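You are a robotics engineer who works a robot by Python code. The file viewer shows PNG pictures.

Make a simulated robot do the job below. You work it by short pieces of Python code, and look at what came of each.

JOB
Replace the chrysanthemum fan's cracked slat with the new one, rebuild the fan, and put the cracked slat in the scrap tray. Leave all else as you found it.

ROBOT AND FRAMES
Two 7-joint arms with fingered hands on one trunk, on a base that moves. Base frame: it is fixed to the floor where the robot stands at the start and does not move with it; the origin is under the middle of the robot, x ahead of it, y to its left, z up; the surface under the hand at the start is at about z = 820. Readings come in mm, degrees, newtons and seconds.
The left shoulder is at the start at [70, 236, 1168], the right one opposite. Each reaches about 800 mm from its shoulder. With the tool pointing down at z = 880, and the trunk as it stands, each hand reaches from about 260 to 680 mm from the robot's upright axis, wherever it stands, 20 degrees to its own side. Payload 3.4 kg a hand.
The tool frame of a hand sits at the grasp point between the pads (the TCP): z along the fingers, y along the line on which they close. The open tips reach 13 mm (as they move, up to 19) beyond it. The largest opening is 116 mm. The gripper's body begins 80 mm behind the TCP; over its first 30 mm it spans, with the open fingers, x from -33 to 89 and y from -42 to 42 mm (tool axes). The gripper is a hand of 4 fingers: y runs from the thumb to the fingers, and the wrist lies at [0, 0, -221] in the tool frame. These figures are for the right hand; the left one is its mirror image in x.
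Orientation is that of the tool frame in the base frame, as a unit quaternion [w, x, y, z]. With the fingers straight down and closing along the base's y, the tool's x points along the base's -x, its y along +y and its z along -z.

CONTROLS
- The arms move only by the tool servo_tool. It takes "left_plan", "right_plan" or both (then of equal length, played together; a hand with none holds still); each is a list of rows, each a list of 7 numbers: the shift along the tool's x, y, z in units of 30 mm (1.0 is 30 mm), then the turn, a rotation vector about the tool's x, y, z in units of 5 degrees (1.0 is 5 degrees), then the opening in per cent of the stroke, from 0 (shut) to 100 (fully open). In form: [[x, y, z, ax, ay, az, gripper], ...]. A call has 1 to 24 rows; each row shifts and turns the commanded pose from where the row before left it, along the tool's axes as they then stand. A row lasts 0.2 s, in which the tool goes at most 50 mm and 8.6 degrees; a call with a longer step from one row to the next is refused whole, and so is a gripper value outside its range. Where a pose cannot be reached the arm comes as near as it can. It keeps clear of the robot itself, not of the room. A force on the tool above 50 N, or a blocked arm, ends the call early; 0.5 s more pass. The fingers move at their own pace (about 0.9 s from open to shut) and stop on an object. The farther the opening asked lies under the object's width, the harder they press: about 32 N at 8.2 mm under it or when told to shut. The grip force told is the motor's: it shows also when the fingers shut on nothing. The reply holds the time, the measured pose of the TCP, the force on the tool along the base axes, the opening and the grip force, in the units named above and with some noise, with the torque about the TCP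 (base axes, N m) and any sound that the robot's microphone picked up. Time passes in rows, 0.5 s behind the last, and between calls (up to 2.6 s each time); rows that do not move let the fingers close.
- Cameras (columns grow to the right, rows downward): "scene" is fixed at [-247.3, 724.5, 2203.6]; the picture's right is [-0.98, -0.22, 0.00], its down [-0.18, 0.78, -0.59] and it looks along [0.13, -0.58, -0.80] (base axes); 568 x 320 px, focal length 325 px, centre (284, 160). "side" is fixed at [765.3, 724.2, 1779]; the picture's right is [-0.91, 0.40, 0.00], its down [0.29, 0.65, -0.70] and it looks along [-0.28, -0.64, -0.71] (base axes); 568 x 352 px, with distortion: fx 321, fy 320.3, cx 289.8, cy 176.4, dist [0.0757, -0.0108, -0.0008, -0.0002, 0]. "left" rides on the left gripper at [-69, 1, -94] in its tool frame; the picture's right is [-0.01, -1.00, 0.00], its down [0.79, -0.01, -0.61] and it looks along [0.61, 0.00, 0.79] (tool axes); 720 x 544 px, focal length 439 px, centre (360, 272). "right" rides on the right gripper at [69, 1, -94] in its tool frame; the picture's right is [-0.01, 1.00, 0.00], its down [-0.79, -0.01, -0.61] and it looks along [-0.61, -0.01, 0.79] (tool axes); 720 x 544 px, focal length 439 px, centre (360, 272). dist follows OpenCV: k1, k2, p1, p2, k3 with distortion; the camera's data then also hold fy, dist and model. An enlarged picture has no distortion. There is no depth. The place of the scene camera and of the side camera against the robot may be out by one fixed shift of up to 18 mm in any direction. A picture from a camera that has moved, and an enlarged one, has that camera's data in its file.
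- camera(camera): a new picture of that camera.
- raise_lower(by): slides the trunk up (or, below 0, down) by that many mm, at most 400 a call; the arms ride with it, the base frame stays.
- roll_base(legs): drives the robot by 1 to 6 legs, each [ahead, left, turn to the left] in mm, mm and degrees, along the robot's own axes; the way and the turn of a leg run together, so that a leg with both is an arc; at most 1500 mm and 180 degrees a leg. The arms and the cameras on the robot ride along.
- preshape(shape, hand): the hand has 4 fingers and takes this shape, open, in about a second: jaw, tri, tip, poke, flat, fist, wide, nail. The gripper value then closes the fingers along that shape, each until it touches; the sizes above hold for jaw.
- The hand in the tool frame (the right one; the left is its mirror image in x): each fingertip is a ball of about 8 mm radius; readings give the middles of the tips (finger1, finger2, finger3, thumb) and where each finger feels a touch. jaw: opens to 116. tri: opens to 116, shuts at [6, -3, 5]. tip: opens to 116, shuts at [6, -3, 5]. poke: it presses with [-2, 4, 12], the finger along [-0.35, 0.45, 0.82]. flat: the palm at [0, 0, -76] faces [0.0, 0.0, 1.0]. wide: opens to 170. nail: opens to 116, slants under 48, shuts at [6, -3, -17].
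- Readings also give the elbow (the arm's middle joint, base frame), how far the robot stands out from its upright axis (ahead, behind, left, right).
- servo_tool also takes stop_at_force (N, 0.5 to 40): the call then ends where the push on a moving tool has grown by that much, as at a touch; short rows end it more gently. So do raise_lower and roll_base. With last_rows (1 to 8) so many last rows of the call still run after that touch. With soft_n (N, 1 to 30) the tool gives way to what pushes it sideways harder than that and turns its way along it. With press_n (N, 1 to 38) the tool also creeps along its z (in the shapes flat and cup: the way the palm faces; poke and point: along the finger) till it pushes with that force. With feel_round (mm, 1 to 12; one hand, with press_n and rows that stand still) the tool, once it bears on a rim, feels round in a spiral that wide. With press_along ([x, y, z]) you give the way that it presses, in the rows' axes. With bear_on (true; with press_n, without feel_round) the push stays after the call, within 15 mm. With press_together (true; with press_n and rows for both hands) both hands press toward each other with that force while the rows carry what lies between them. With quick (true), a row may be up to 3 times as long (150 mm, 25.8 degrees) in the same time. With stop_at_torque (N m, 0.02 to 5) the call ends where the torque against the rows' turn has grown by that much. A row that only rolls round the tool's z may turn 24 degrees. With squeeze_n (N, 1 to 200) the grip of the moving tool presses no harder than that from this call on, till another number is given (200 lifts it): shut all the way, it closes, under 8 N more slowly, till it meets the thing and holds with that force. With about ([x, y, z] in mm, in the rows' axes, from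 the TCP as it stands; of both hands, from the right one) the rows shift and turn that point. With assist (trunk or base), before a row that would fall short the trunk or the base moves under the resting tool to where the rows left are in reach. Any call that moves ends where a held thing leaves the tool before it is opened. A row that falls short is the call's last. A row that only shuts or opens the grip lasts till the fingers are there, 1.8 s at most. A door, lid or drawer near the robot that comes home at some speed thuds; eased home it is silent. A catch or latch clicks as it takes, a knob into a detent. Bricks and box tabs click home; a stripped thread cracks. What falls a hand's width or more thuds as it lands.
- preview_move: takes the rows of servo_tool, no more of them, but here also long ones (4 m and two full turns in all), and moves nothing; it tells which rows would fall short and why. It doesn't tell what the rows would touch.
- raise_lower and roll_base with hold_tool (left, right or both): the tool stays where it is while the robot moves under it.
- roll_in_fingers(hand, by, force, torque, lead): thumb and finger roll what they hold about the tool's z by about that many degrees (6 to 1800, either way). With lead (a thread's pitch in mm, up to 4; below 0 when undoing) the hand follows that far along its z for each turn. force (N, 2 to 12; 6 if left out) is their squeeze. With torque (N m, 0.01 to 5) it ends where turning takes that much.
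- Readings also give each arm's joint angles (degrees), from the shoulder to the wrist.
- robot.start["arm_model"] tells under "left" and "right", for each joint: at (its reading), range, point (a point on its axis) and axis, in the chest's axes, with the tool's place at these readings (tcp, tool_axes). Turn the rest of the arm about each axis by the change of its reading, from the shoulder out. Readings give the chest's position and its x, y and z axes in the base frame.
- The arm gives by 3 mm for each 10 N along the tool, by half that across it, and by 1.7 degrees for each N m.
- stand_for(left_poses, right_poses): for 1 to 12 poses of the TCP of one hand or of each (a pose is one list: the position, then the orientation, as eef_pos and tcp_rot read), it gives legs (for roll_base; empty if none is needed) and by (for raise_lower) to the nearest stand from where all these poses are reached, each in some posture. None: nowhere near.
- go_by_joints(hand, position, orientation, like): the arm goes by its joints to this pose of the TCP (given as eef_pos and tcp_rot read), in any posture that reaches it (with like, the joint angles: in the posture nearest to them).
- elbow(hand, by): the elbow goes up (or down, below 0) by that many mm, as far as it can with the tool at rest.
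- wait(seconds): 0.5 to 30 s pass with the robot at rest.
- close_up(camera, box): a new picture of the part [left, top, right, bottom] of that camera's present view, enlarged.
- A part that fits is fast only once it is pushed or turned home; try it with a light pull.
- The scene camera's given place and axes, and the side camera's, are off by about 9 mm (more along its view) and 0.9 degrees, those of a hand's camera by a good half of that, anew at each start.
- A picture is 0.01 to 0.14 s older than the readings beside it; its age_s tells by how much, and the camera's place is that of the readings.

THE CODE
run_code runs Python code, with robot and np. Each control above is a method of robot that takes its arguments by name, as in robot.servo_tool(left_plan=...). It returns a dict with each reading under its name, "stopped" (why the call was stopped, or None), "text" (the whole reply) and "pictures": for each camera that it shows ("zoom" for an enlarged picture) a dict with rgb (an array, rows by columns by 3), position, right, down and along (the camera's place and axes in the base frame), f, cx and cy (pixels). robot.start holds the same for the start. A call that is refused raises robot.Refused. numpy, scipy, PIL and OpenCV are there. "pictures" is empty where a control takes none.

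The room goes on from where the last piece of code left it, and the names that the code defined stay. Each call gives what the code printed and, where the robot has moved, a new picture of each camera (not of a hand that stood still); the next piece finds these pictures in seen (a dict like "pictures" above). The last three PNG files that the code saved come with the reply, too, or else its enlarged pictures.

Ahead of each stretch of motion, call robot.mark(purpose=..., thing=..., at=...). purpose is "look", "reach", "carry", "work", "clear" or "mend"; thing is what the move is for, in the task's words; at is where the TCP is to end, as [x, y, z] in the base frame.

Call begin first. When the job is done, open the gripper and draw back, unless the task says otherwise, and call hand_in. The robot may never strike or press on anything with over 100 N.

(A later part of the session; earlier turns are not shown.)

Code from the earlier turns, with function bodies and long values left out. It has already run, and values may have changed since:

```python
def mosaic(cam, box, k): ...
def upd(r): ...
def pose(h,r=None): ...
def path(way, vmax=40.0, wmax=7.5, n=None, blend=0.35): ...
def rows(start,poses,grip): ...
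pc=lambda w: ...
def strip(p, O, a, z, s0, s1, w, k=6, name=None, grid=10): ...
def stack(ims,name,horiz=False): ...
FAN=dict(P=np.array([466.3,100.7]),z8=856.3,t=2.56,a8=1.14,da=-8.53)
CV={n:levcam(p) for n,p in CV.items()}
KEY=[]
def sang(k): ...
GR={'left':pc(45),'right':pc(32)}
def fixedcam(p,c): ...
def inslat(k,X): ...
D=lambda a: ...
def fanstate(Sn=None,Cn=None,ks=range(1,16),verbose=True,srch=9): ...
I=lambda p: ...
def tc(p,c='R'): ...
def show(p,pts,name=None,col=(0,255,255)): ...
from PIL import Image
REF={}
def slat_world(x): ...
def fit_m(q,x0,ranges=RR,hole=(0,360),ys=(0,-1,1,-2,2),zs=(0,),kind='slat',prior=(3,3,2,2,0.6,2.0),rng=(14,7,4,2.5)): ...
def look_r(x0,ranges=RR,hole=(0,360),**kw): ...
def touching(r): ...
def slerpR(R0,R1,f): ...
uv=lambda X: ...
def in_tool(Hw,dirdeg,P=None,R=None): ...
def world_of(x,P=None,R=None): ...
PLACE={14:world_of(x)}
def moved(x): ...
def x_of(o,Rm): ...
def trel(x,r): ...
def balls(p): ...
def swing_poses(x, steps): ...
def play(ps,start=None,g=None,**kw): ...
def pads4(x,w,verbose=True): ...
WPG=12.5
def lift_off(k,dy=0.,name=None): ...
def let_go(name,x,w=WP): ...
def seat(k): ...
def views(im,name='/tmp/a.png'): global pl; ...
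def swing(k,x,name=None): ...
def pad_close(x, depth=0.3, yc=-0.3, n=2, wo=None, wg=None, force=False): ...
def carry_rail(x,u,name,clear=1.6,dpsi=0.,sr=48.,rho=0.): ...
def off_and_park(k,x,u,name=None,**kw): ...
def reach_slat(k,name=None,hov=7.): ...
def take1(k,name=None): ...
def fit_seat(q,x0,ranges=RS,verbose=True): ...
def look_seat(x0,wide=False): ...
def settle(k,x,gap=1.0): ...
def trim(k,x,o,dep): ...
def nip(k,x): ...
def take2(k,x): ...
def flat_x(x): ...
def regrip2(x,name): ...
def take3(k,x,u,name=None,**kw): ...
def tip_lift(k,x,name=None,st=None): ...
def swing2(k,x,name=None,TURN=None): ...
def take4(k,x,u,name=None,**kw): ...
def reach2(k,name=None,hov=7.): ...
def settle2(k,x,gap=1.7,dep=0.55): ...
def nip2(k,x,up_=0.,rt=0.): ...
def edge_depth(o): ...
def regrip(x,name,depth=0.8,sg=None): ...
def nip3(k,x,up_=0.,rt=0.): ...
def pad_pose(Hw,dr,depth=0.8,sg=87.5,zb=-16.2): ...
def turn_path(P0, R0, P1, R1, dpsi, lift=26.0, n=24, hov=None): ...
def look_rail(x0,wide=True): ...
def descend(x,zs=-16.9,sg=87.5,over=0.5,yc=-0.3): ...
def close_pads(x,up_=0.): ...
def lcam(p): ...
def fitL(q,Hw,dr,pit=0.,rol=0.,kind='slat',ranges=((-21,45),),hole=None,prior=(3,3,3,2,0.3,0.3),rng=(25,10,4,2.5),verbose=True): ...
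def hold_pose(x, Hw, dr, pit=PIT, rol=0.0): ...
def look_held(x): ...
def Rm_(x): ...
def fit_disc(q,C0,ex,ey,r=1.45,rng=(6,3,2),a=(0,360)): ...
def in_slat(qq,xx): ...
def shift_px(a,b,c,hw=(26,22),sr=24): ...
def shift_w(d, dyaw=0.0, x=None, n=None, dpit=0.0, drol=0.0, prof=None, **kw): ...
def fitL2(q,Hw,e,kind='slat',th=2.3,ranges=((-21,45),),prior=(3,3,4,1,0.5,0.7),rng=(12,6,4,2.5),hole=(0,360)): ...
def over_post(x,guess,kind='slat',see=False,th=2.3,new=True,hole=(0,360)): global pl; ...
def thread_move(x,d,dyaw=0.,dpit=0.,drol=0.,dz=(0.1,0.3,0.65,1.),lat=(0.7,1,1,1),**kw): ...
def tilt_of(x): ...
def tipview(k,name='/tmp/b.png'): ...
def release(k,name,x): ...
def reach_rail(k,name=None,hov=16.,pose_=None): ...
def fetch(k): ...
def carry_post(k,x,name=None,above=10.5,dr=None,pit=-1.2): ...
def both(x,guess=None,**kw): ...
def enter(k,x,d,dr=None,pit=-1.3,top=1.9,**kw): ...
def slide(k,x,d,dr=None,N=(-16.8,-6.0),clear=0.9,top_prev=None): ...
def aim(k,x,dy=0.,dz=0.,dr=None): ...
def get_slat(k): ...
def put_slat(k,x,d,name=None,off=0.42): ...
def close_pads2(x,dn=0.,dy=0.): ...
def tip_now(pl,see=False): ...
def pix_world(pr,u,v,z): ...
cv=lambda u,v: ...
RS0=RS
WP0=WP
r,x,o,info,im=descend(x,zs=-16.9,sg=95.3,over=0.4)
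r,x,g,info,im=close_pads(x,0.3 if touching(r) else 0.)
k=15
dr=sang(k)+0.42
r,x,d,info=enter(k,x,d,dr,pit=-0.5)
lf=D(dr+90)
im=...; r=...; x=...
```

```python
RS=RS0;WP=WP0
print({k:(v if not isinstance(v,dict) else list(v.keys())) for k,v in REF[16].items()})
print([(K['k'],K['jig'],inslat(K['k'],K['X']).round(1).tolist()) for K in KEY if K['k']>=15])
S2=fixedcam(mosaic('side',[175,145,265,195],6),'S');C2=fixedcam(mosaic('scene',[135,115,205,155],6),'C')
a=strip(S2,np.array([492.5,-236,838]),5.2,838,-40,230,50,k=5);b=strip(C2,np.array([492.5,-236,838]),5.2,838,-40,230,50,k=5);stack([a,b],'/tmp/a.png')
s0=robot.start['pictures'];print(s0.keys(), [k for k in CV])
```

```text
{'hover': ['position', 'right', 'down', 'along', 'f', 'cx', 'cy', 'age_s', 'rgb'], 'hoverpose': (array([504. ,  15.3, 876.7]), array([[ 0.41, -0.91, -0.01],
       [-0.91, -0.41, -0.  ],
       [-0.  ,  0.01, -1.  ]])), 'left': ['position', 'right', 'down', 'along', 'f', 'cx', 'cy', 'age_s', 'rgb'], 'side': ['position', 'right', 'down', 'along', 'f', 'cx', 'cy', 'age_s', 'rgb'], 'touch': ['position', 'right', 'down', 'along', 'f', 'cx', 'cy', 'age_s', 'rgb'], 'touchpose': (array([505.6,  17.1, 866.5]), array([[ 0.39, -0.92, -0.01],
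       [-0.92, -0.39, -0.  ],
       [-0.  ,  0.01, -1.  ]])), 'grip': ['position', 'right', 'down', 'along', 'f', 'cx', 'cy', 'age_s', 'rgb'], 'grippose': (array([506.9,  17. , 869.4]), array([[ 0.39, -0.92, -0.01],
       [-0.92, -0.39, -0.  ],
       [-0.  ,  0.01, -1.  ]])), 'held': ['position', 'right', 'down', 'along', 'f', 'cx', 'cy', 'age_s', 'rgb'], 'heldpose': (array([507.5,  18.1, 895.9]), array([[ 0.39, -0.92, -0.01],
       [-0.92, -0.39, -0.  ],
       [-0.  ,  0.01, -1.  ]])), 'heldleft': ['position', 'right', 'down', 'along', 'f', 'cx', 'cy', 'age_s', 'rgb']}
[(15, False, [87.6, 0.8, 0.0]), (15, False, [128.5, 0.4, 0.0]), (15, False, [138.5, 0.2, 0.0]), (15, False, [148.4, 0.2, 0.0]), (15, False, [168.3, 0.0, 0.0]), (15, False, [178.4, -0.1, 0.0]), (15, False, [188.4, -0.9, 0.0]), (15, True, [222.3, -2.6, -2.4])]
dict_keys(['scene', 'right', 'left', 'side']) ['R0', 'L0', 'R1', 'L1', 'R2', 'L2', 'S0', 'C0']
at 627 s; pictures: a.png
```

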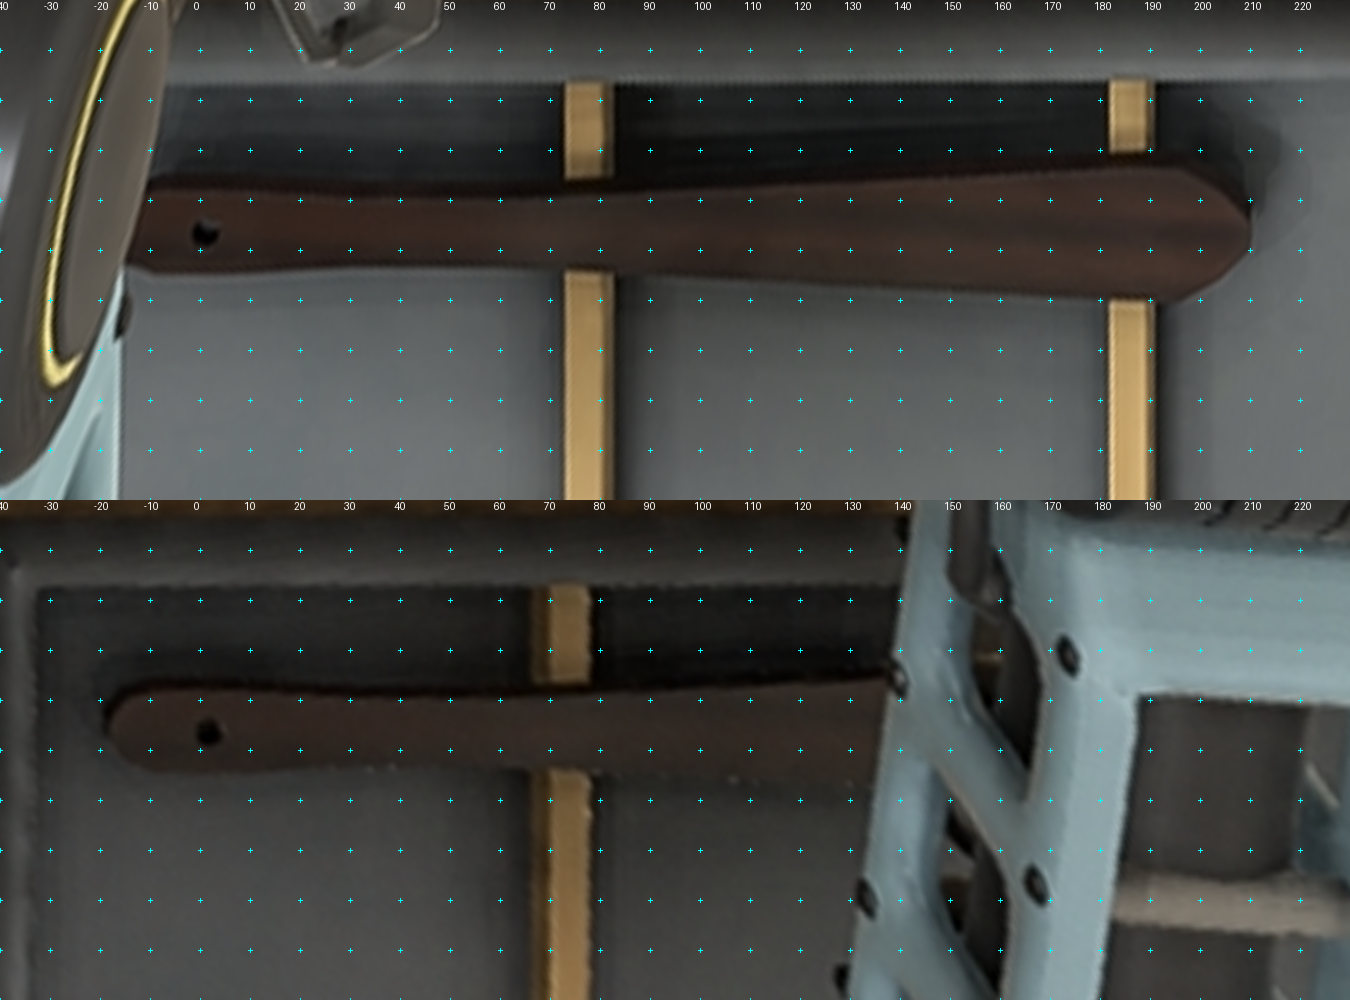

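```python
RG=((-20,8),(20,35),(69,82),(111,136))
Ph,Rh=REF[16]['hoverpose'];qh=tc(REF[16]['hover'])
xo,g,info,pts=fit_m(qh,in_tool(np.array([465.5,105.8,876.3]),-66.,Ph,Rh),((-20,45),(83,96),(125,149)),ys=(0,-1.5,1.5,-3,3),zs=(0,2,-2),kind='guard',prior=(4,4,3,3,0.5,1.));print(world_of(xo,Ph,Rh),sang(16))
imo=show(qh,[pts])
PLACE[16]=(np.array([489.5,-234.3,835.2]),5.1)
GR['right']=pc(21.);Pn,Rn=pad_pose(*PLACE[16],sg=81.)
P,R=pose('right');d=Pn[:2]-P[:2];L=np.linalg.norm(d);d/=L
way=[(P+[0,0,16],R),(np.r_[P[:2]+35*d,892],slerpR(R,Rn,0.14)),(np.r_[P[:2]+190*d,890],slerpR(R,Rn,0.85)),(np.r_[Pn[:2]-18*d,Pn[2]+45],slerpR(R,Rn,0.99)),(Pn+[0,0,21],Rn)]
robot.mark(purpose='reach',thing='top guard',at=Pn.tolist())
w=[pose('right')]+way;ps=path(w,40,7.5)+[(Pn+[0,0,17],Rn)];gs=np.array([pc(26.5)]*3+[pc(21)]*(len(ps)-3));print(len(ps),L)
r=upd(robot.servo_tool(right_plan=rows(w[0],ps,gs)));print(r['stopped'],r['right_grip_width'])
def look_g(x0,wide=False,prior=(4,4,3,3,1.0,2.0)):
    p,x,g,info,im=look_r(x0,ranges=RG,hole=(0,360),ys=(0,-1.5,1.5,-3,3,-4.5,4.5) if wide else (0,-1,1),zs=(0,2,-2) if wide else (0,1,-1),prior=prior,kind='guard')
    slat_world(x);return p,x,g,info,Image.fromarray((255*(np.asarray(im)/255.)**0.65).astype(np.uint8))
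p,x,g,info,im=look_g(in_tool(*PLACE[16]),True);stack([im.resize((525,1142)),imo.resize((525,1142))],'/tmp/a.png',True)
```

```text
hole [-99.09  -3.18   2.3 ] yaw 0.88 pitch 0.68 roll 1.1 | at grip y -1.67 z 1.12 {'n': 181, 'inl': 126, 'med': 0.8}
(array([466.46, 107.06, 874.55]), np.float64(-66.78780700029925)) -66.43
13 259.5111789375912
None 21.1
  hole [-79.52  -1.25  -1.56] yaw 0.66 pitch 0.23 roll 0.0 | at grip y -0.33 z -1.88 {'n': 170, 'inl': 118, 'med': 0.52}
  world: hole [ 491.   -233.26  835.63] dir 4.6 tilt [0.11 0.07]
at 630 s; pictures: scene, right, side, a.png
```

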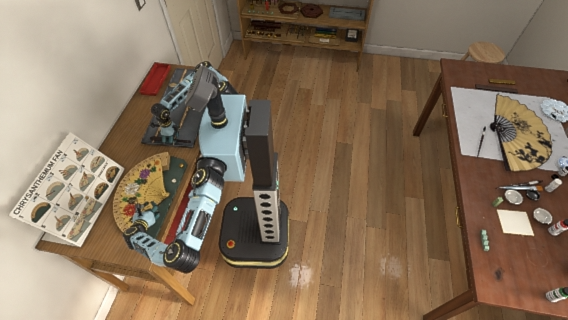

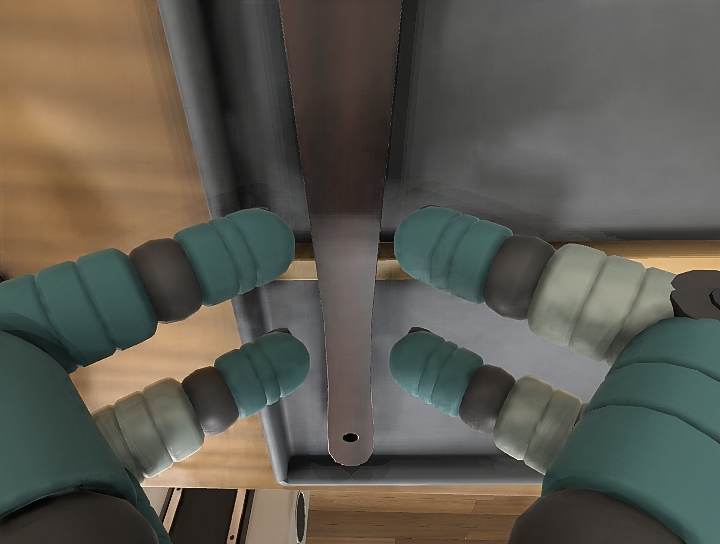

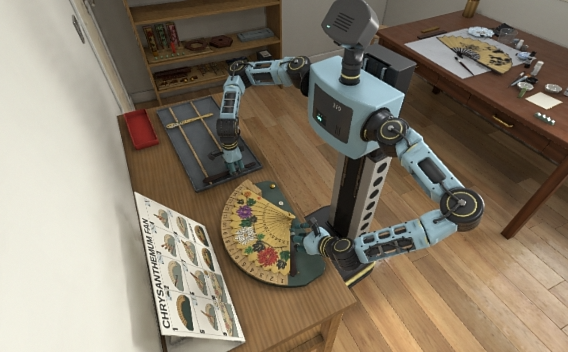

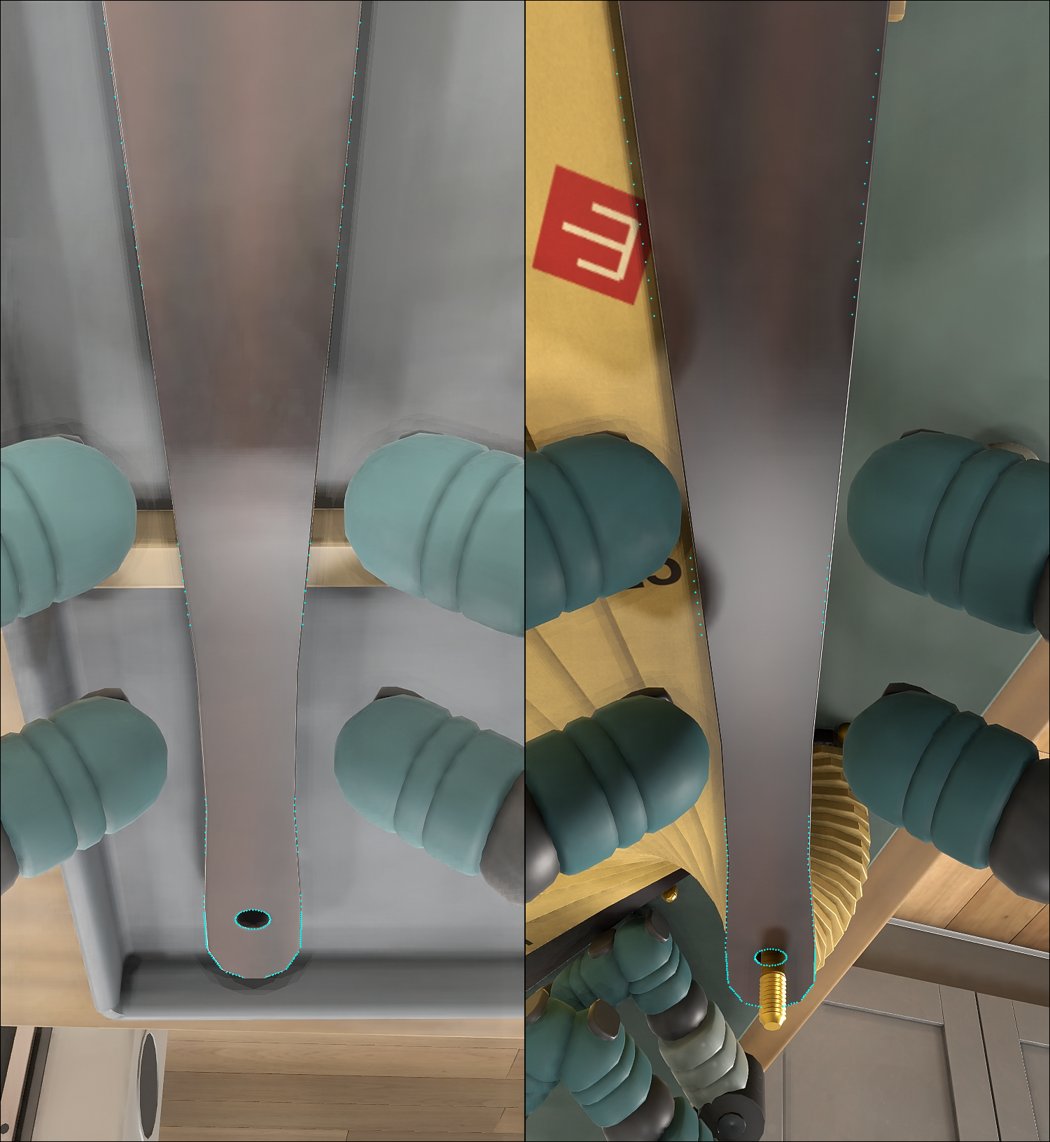

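```python
xg=x.copy()
st,Sn,Cn=fanstate(ks=range(1,16))
Pf=np.r_[FAN['P'],0];z15=FAN['z8']+2.4*7
a=strip(Sn,Pf,sang(16),z15+0.1,130,245,45,k=7);b=strip(Cn,Pf,sang(16),z15+0.1,130,245,45,k=7)
S0=fixedcam(REF[16]['side'],'S');c=strip(S0,Pf,sang(16),z15+4.1,130,245,45,k=7);d_=strip(CV['S0'],Pf,sang(16),z15+4.1,130,245,45,k=7)
o=Image.new('RGB',(a.width*2,a.height*2));o.paste(a,(0,0));o.paste(b,(a.width,0));o.paste(c,(0,a.height));o.paste(d_,(a.width,a.height));o.save('/tmp/a.png')
stack([I(Sn),I(Cn)],'/tmp/b.png',True)
```

```text
1 
2 s87:(-1.3,0.2,0.4)
3 s158:(-0.9,0.3,0.1)
4 s158:(-1.0,0.4,0.0) s168:(-0.8,0.5,0.1) s178:(-0.9,0.5,0.1) s188:(-0.9,0.5,-0.0)
5 s87:(-0.9,0.5,0.2) s158:(-1.0,1.1,0.0) s168:(-1.0,1.2,-0.0) s178:(-1.1,1.5,-0.0)
6 s87:(-1.1,0.2,0.1) s168:(-1.0,0.7,0.1) s178:(-0.9,0.6,0.2) s188:(-0.9,0.6,-0.1)
7 s86:(-1.0,0.2,0.3) s168:(-1.0,0.7,0.1) s178:(-0.9,0.8,0.1) s188:(-0.9,0.8,0.1)
8 s86:(-0.9,0.7,0.0) s168:(-0.9,1.6,-0.0) s178:(-1.0,1.7,-0.1) s187:(-0.9,1.9,0.1)
9 s86:(-1.2,-0.4,-0.2)
10 s86:(-1.0,0.8,-0.1) s147:(-1.0,1.3,-0.1) s167:(-1.0,1.6,-0.0) s177:(-1.1,1.6,0.0)
11 s128:(-0.7,-0.1,-0.4) s158:(-0.9,0.4,0.2) s168:(-0.9,0.4,0.0) s178:(-0.9,0.4,0.2)
12 s87:(-0.7,0.2,0.0) s168:(-0.8,0.8,0.2) s178:(-0.8,0.8,0.2) s188:(-0.9,1.0,0.4)
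13 s87:(-0.6,0.3,-0.3) s168:(-0.6,1.0,0.1) s178:(-0.5,1.0,0.3) s188:(-0.5,1.1,0.2)
14 s87:(0.1,-0.4,-0.3) s168:(0.1,0.0,0.2) s178:(0.0,0.1,0.5) s188:(-0.0,0.2,0.3)
15 s128:(-0.1,0.6,0.2) s138:(-0.0,0.4,-0.0) s168:(-0.3,0.7,0.2) s188:(-0.3,0.9,0.5)
at 630 s; pictures: a.png, b.png
```

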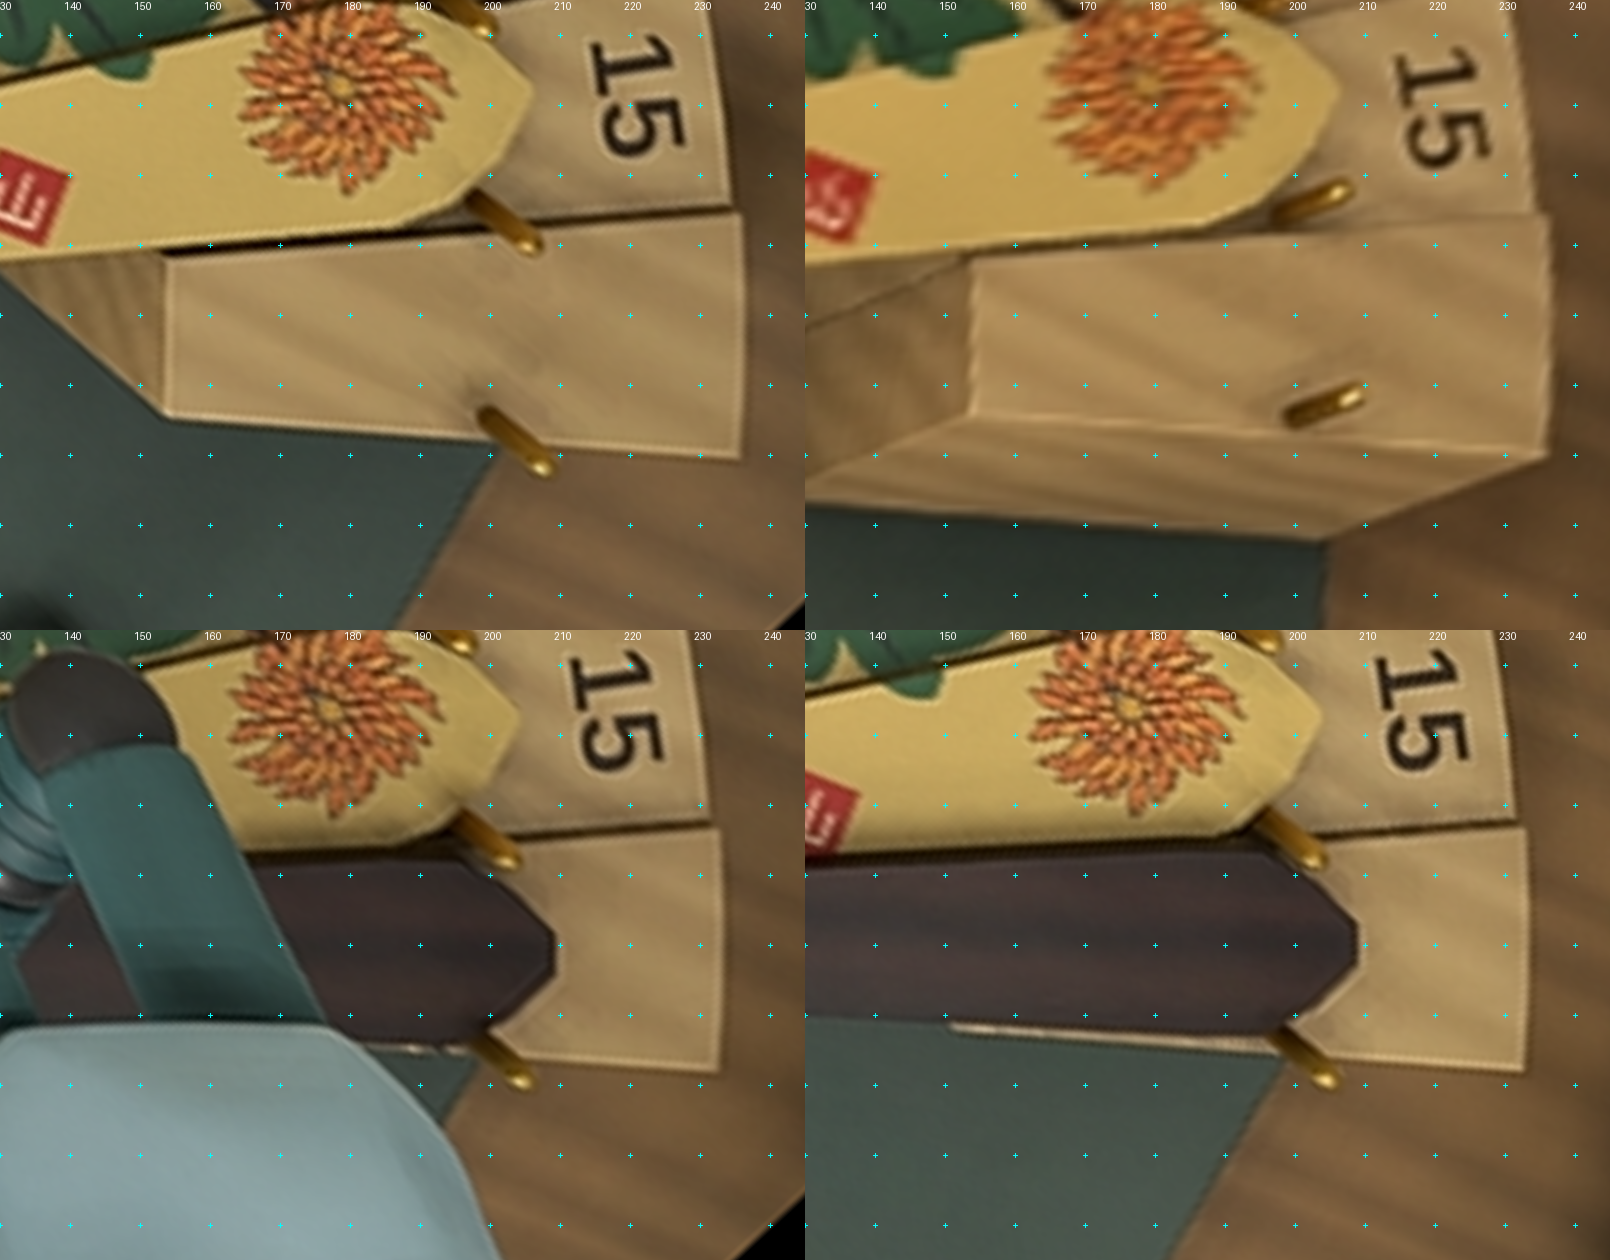

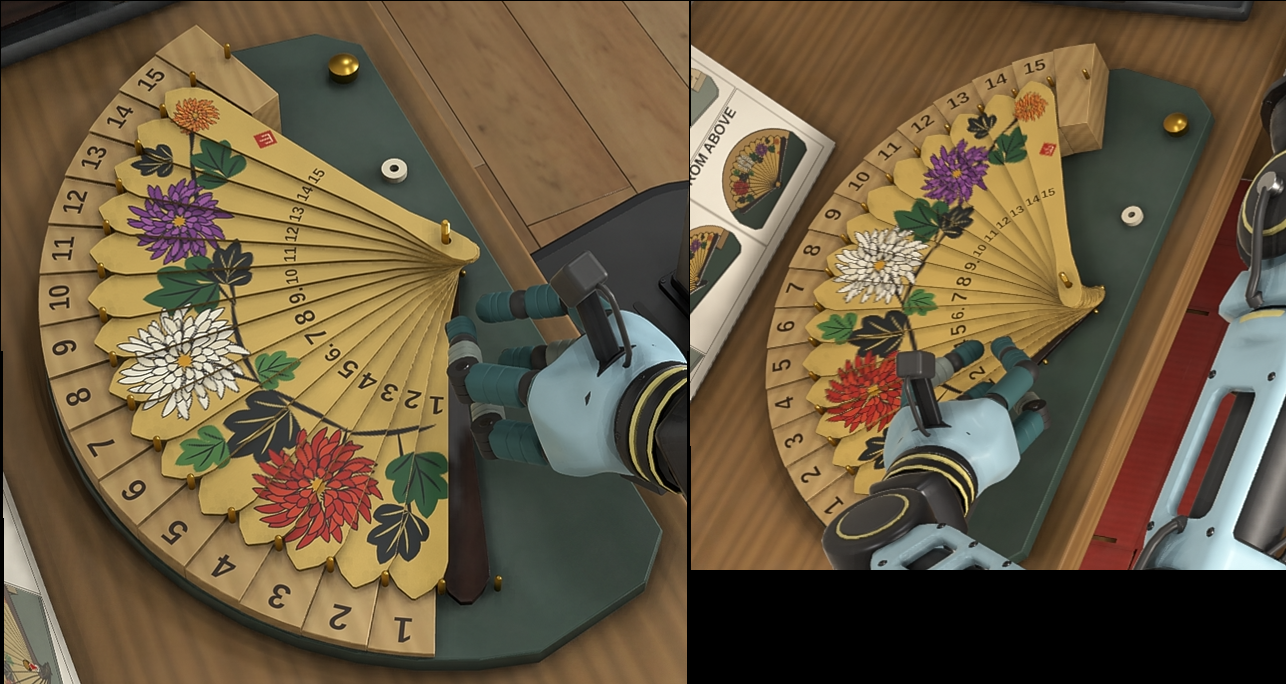

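```python
x=xg.copy();want=(np.array([-80.,-0.3,-11.7]),np.eye(3))
Rt=Rm_(x);Pt=x[:3]-Rt@want[0];dn=Rt[:,2];dd=Pt@dn+0.5;side=Pt-(Pt@dn)*dn;rt=Rt[:,1]
robot.mark(purpose='work',thing='top guard: slide it clear of the rim',at=(pose('right')[0]+pose('right')[1]@(Pt+9.5*rt)).tolist())
r=play([(side*a+dn*dd*b+rt*c,slerpR(np.eye(3),Rt,a)) for a,b,c in ((0.7,0.35,0),(1,0.75,0),(1,0.97,0.6),(1,1,3.4),(1,1,7.),(1,1,9.5))])
p,x,g,info,im=look_g(np.array([-80.,1.,-11.7,-3.,0.,0.]),True,prior=(4,5,3,5,0.6,1.));print(r['stopped'],touching(r),r['right_wrist_force'],r['right_eef_pos']);im.resize((525,1142)).save('/tmp/a.png')
```

```text
hole [-81.91   1.76 -11.17] yaw -2.44 pitch 0.19 roll -1.5 | at grip y -1.73 z -11.45 {'n': 172, 'inl': 131, 'med': 0.43}
  world: hole [ 489.86 -243.47  834.8 ] dir 6.9 tilt [0.32 1.42]
None [] [0.5, 0.1, 1.5] [571.4, -235.3, 823.8]
at 632 s; pictures: scene, right, side, a.png
```

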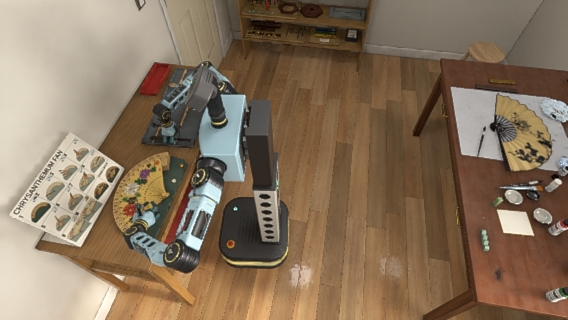

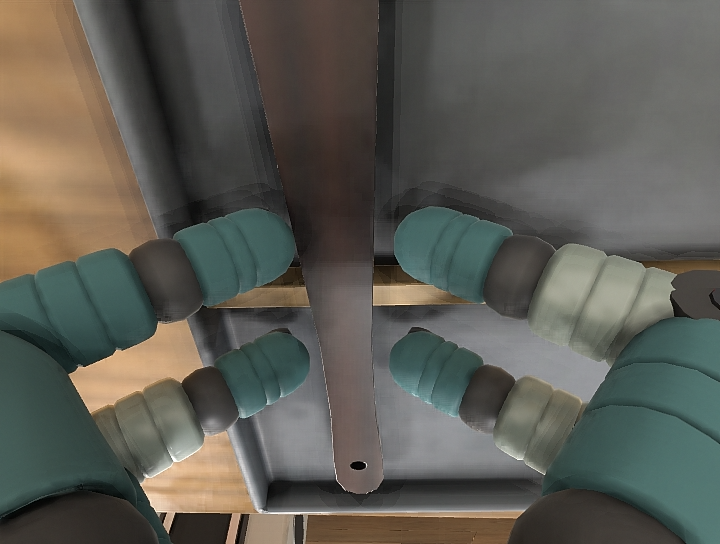

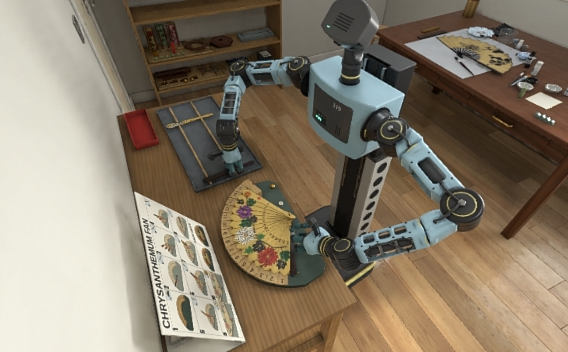

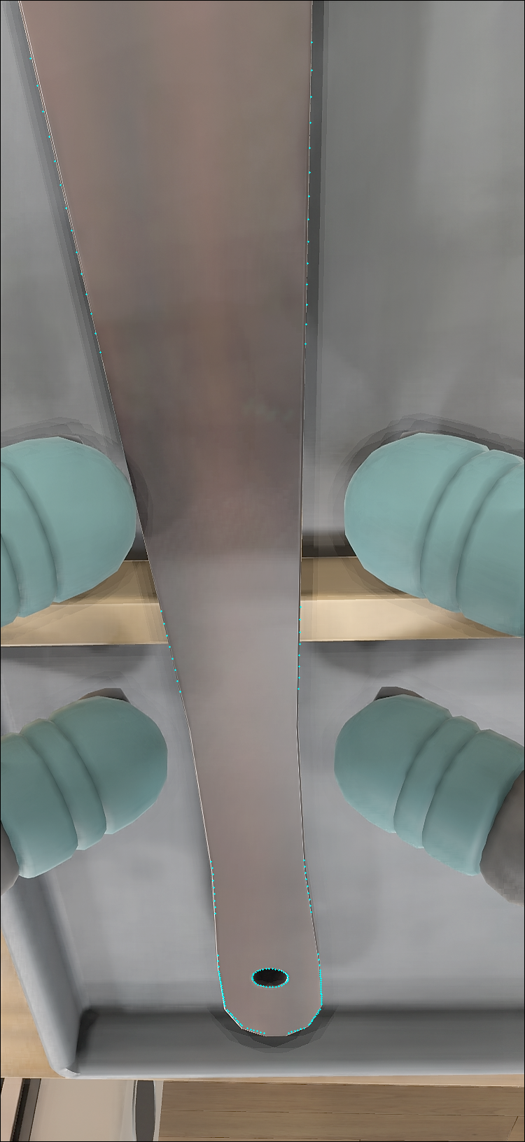

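```python
x[4:]=[0.1,-0.3];want=(np.array([-80.5,-0.3,-17.7]),np.eye(3))
Rt=Rm_(x);Pt=x[:3]-Rt@want[0];dn=Rt[:,2];dd=Pt@dn;side=Pt-dd*dn;print(side,dd)
robot.mark(purpose='reach',thing='top guard',at=(pose('right')[0]+pose('right')[1]@Pt).tolist())
r=play([(side*a+dn*(dd+0.2)*b,slerpR(np.eye(3),Rt,a)) for a,b in ((0.8,0.08),(1,0.42),(1,0.8),(1,1))])
p,x,g,info,im=look_g(x_of(*want),prior=(3,3,2,2,0.4,0.6));print(r['stopped'],touching(r),r['right_wrist_force'],r['right_eef_pos']);im.resize((525,1142)).save('/tmp/a.png')
WPG0=WPG;WPG=10.5
if info['inl']>0.65*info['n'] and -19.3<g[2]<-16.9 and abs(g[1]+0.3)<1.5:
    r=upd(robot.servo_tool(right_plan=[[0]*6+[pc(WPG)]]*3,squeeze_n=6));GR['right']=pc(WPG)
    p,x,g,info,im2=look_g(np.r_[x[0],-0.2,x[2]-1.,0,x[4]-0.4,x[5]],prior=(3,3,2,2,1.5,2.));trel(x,r)
    print('  w',r['right_grip_width'],'g',r['right_grasp_force'],'F',r.get('right_mean force'),touching(r),r['right_fingertips']);stack([im.resize((525,1142)),im2.resize((525,1142))],'/tmp/a.png',True)
```

```text
[-1.45 -1.31  0.01] 6.375145854914889
  hole [-78.18  -0.38 -19.59] yaw 0.07 pitch -0.59 roll 0.2 | at grip y -0.28 z -18.78 {'n': 171, 'inl': 121, 'med': 0.39}
  world: hole [ 492.46 -243.66  835.53] dir 6.8 tilt [0.18 0.29]
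None [2] [-0.3, 0.3, 0.9] [570.4, -234.8, 817.0]
  hole [-78.02   0.32 -21.38] yaw -0.27 pitch -1.10 roll 0.1 | at grip y -0.05 z -19.89 {'n': 171, 'inl': 127, 'med': 0.37}
  world: hole [ 492.68 -244.22  837.13] dir 7.1 tilt [-0.33  0.41]
  touches in slat frame [[97.0, 9.2, 2.7], [59.9, 6.4, 1.3], [61.1, -7.8, 2.4], [97.3, -10.1, 2.8]]
  w 15.0 g 5.4 F [0.03, -0.08, 0.25] [0, 1, 2, 3] [[19.6, 15.4, -18.2], [-19.9, 14.1, -18.8], [-18.7, -13.8, -19.0], [18.9, -14.8, -17.6]]
at 634 s; pictures: scene, right, side, a.png
```

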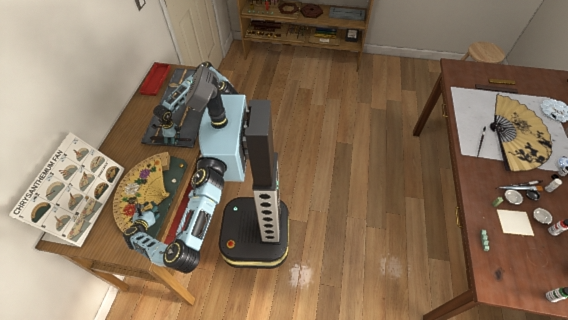

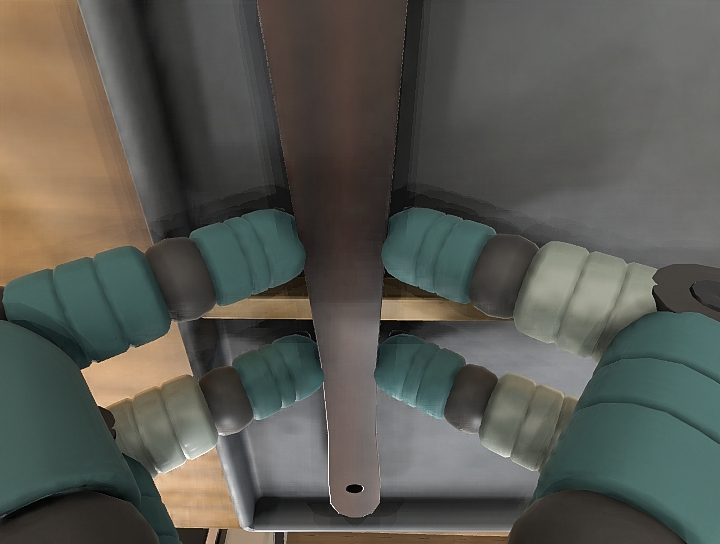

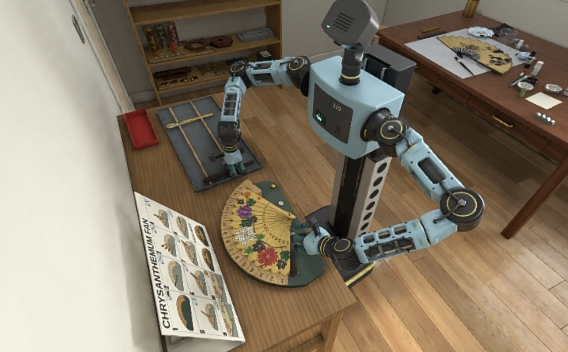

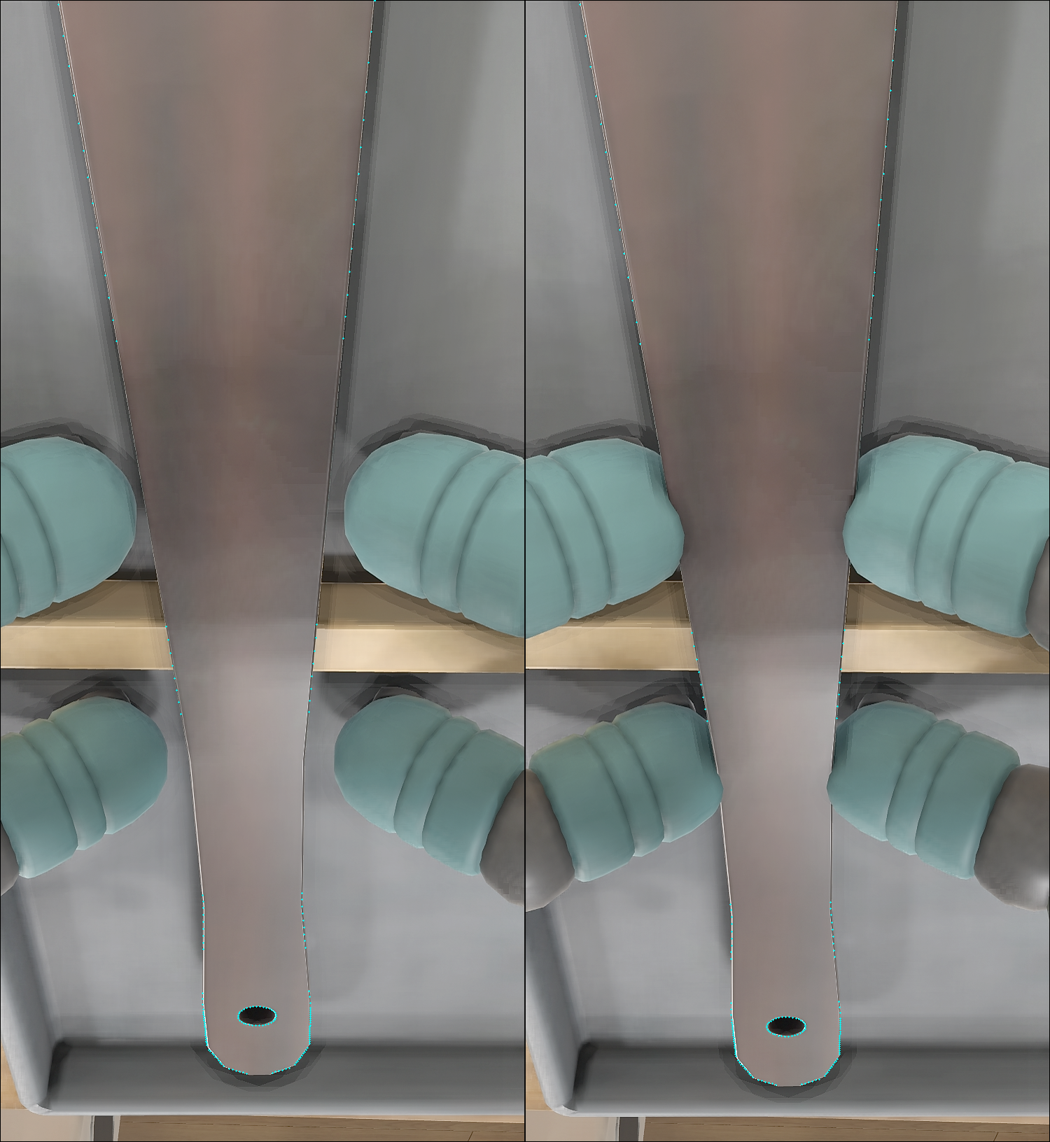

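```python
look_held0=look_held
def look_held(x):
    p,x,g,info,im=look_g(x,prior=(2,3,2,2,1.5,2.));return p,x,info,im
POST=np.array([466.,106.,889.]);dr=sang(16)+0.35
P,R=pose('right');Pt,Rt=hold_pose(x,POST+[0,0,12.5],dr,pit=-0.3);d=Pt[:2]-P[:2];L=np.linalg.norm(d);d/=L;print(Pt,L)
way=[(P+[0,0,20],R),(np.r_[P[:2]+50*d,878],slerpR(R,Rt,0.1)),(np.r_[P[:2]+115*d,893],slerpR(R,Rt,0.45)),(np.r_[Pt[:2]-35*d,Pt[2]+8],slerpR(R,Rt,0.97)),(Pt+np.r_[-3*d,1.],Rt)]
robot.mark(purpose='carry',thing='top guard: onto the post',at=(Pt+[0,0,-16]).tolist())
w=[pose('right')]+way;ps=path(w,38,7)+[(Pt,Rt)];print(len(ps))
r=upd(robot.servo_tool(right_plan=rows(w[0],ps,GR['right'])));print(r['stopped'])
x,d,info,inf2=both(x,kind='guard',th=4.)
```

```text
[497.68  34.38 881.21] 278.73407890511595
15
None
  hole [-79.54   0.2  -21.53] yaw -0.28 pitch -2.29 roll 0.2 | at grip y -0.18 z -18.35 {'n': 172, 'inl': 144, 'med': 0.3}
  world: hole [465.12 104.7  902.81] dir -65.9 tilt [-1.92  0.34]
  L: hole [466.94  95.72 902.69] dir -65.09 pitch -0.59 roll 0.51 {'n': 128, 'inl': 108, 'med': 0.27}
  tip shift px [-1.   1.1] match 0.64 | tip minus hole [  0.86   2.79 -14.45]
  by the arm: tip minus hole [  0.88   1.3  -13.81] [0, 1, 2, 3] [0.1, -0.2, -1.3]
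at 637 s; pictures: scene, right, side, a.png
```

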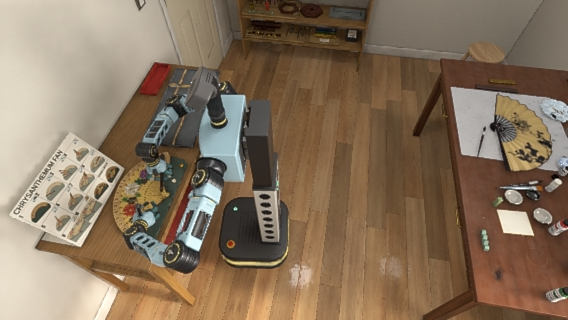

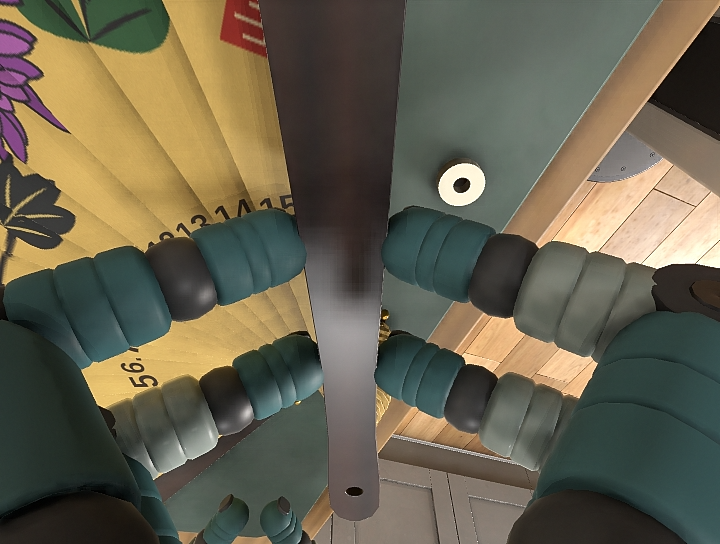

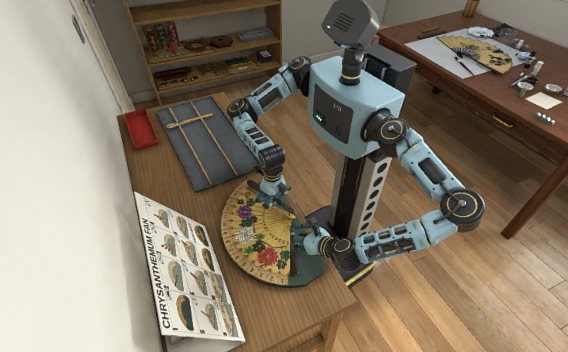

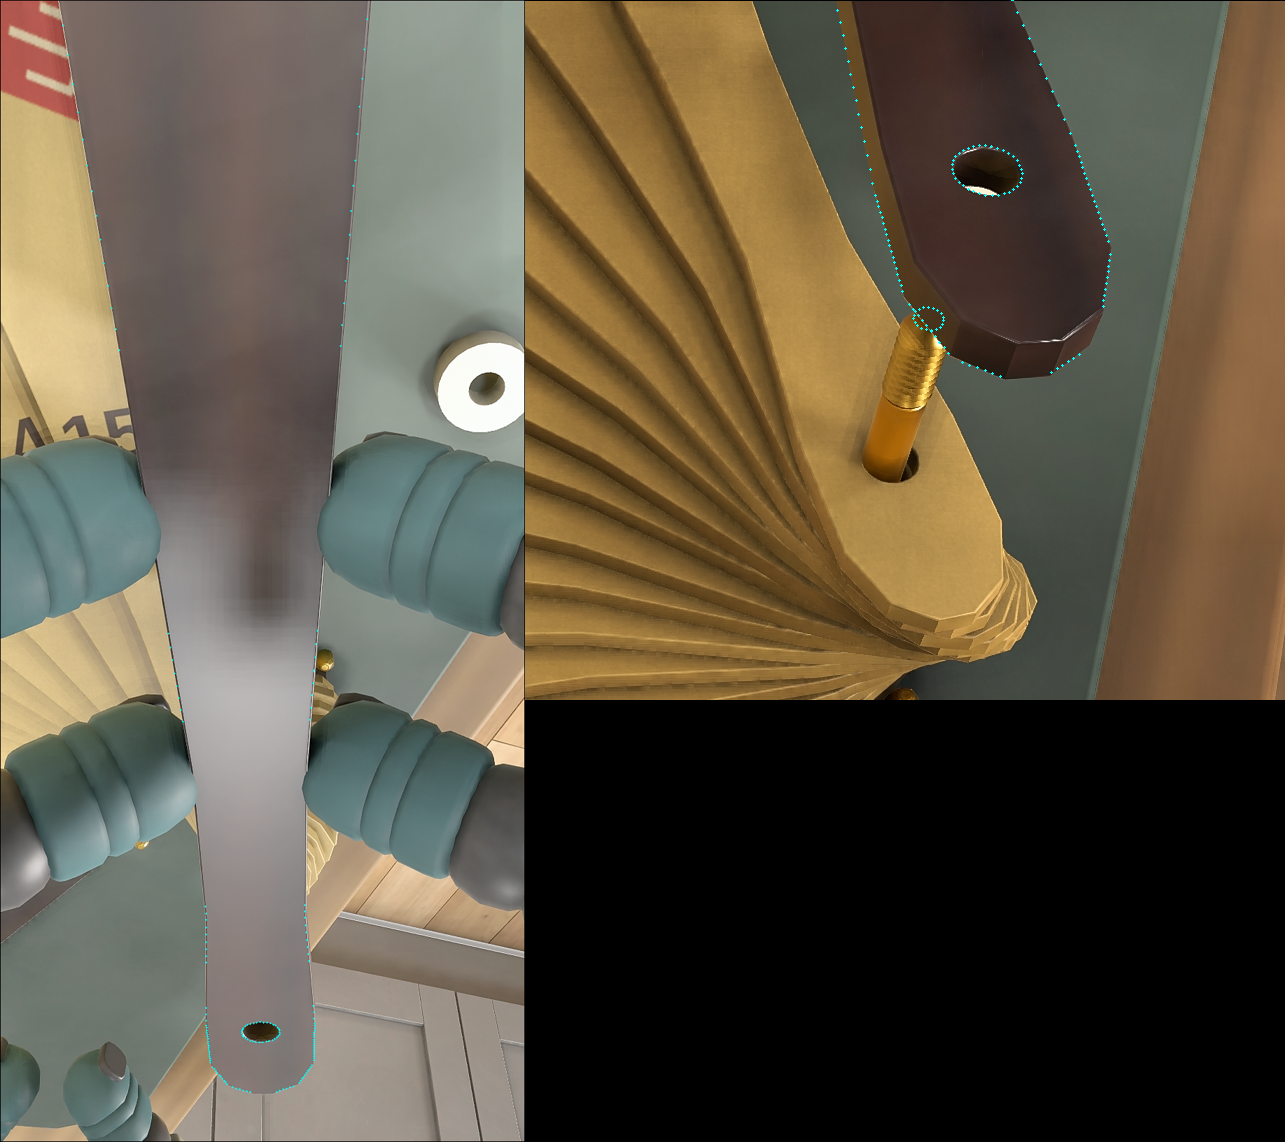

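```python
y_,p_,r_=tilt_of(x)
r=thread_move(x,[0.9,2.4,-10.2],-0.25,1.0,0.,dz=(0.12,0.38,0.68,0.9,1.),lat=(0.55,0.95,1,1,1))
x,d,info,inf2=both(x,np.array([0,0,4.3]),kind='guard',th=4.)
```

```text
hole [-79.05   0.09 -20.78] yaw -0.17 pitch -1.34 roll -0.5 | at grip y -0.14 z -18.92 {'n': 172, 'inl': 149, 'med': 0.39}
  world: hole [466.62 107.53 892.33] dir -66.0 tilt [0.21 1.01]
  L: hole [467.2   99.44 892.03] dir -65.01 pitch 1.64 roll 0.82 {'n': 148, 'inl': 125, 'med': 0.27}
  tip shift px [-1.   1.1] match -0.01 | tip minus hole [ 0.59 -0.93 -3.8 ]
  by the arm: tip minus hole [-0.62 -1.53 -3.33] [0, 1, 2, 3] [-0.5, 0.5, 0.2]
at 639 s; pictures: scene, right, side, a.png
```

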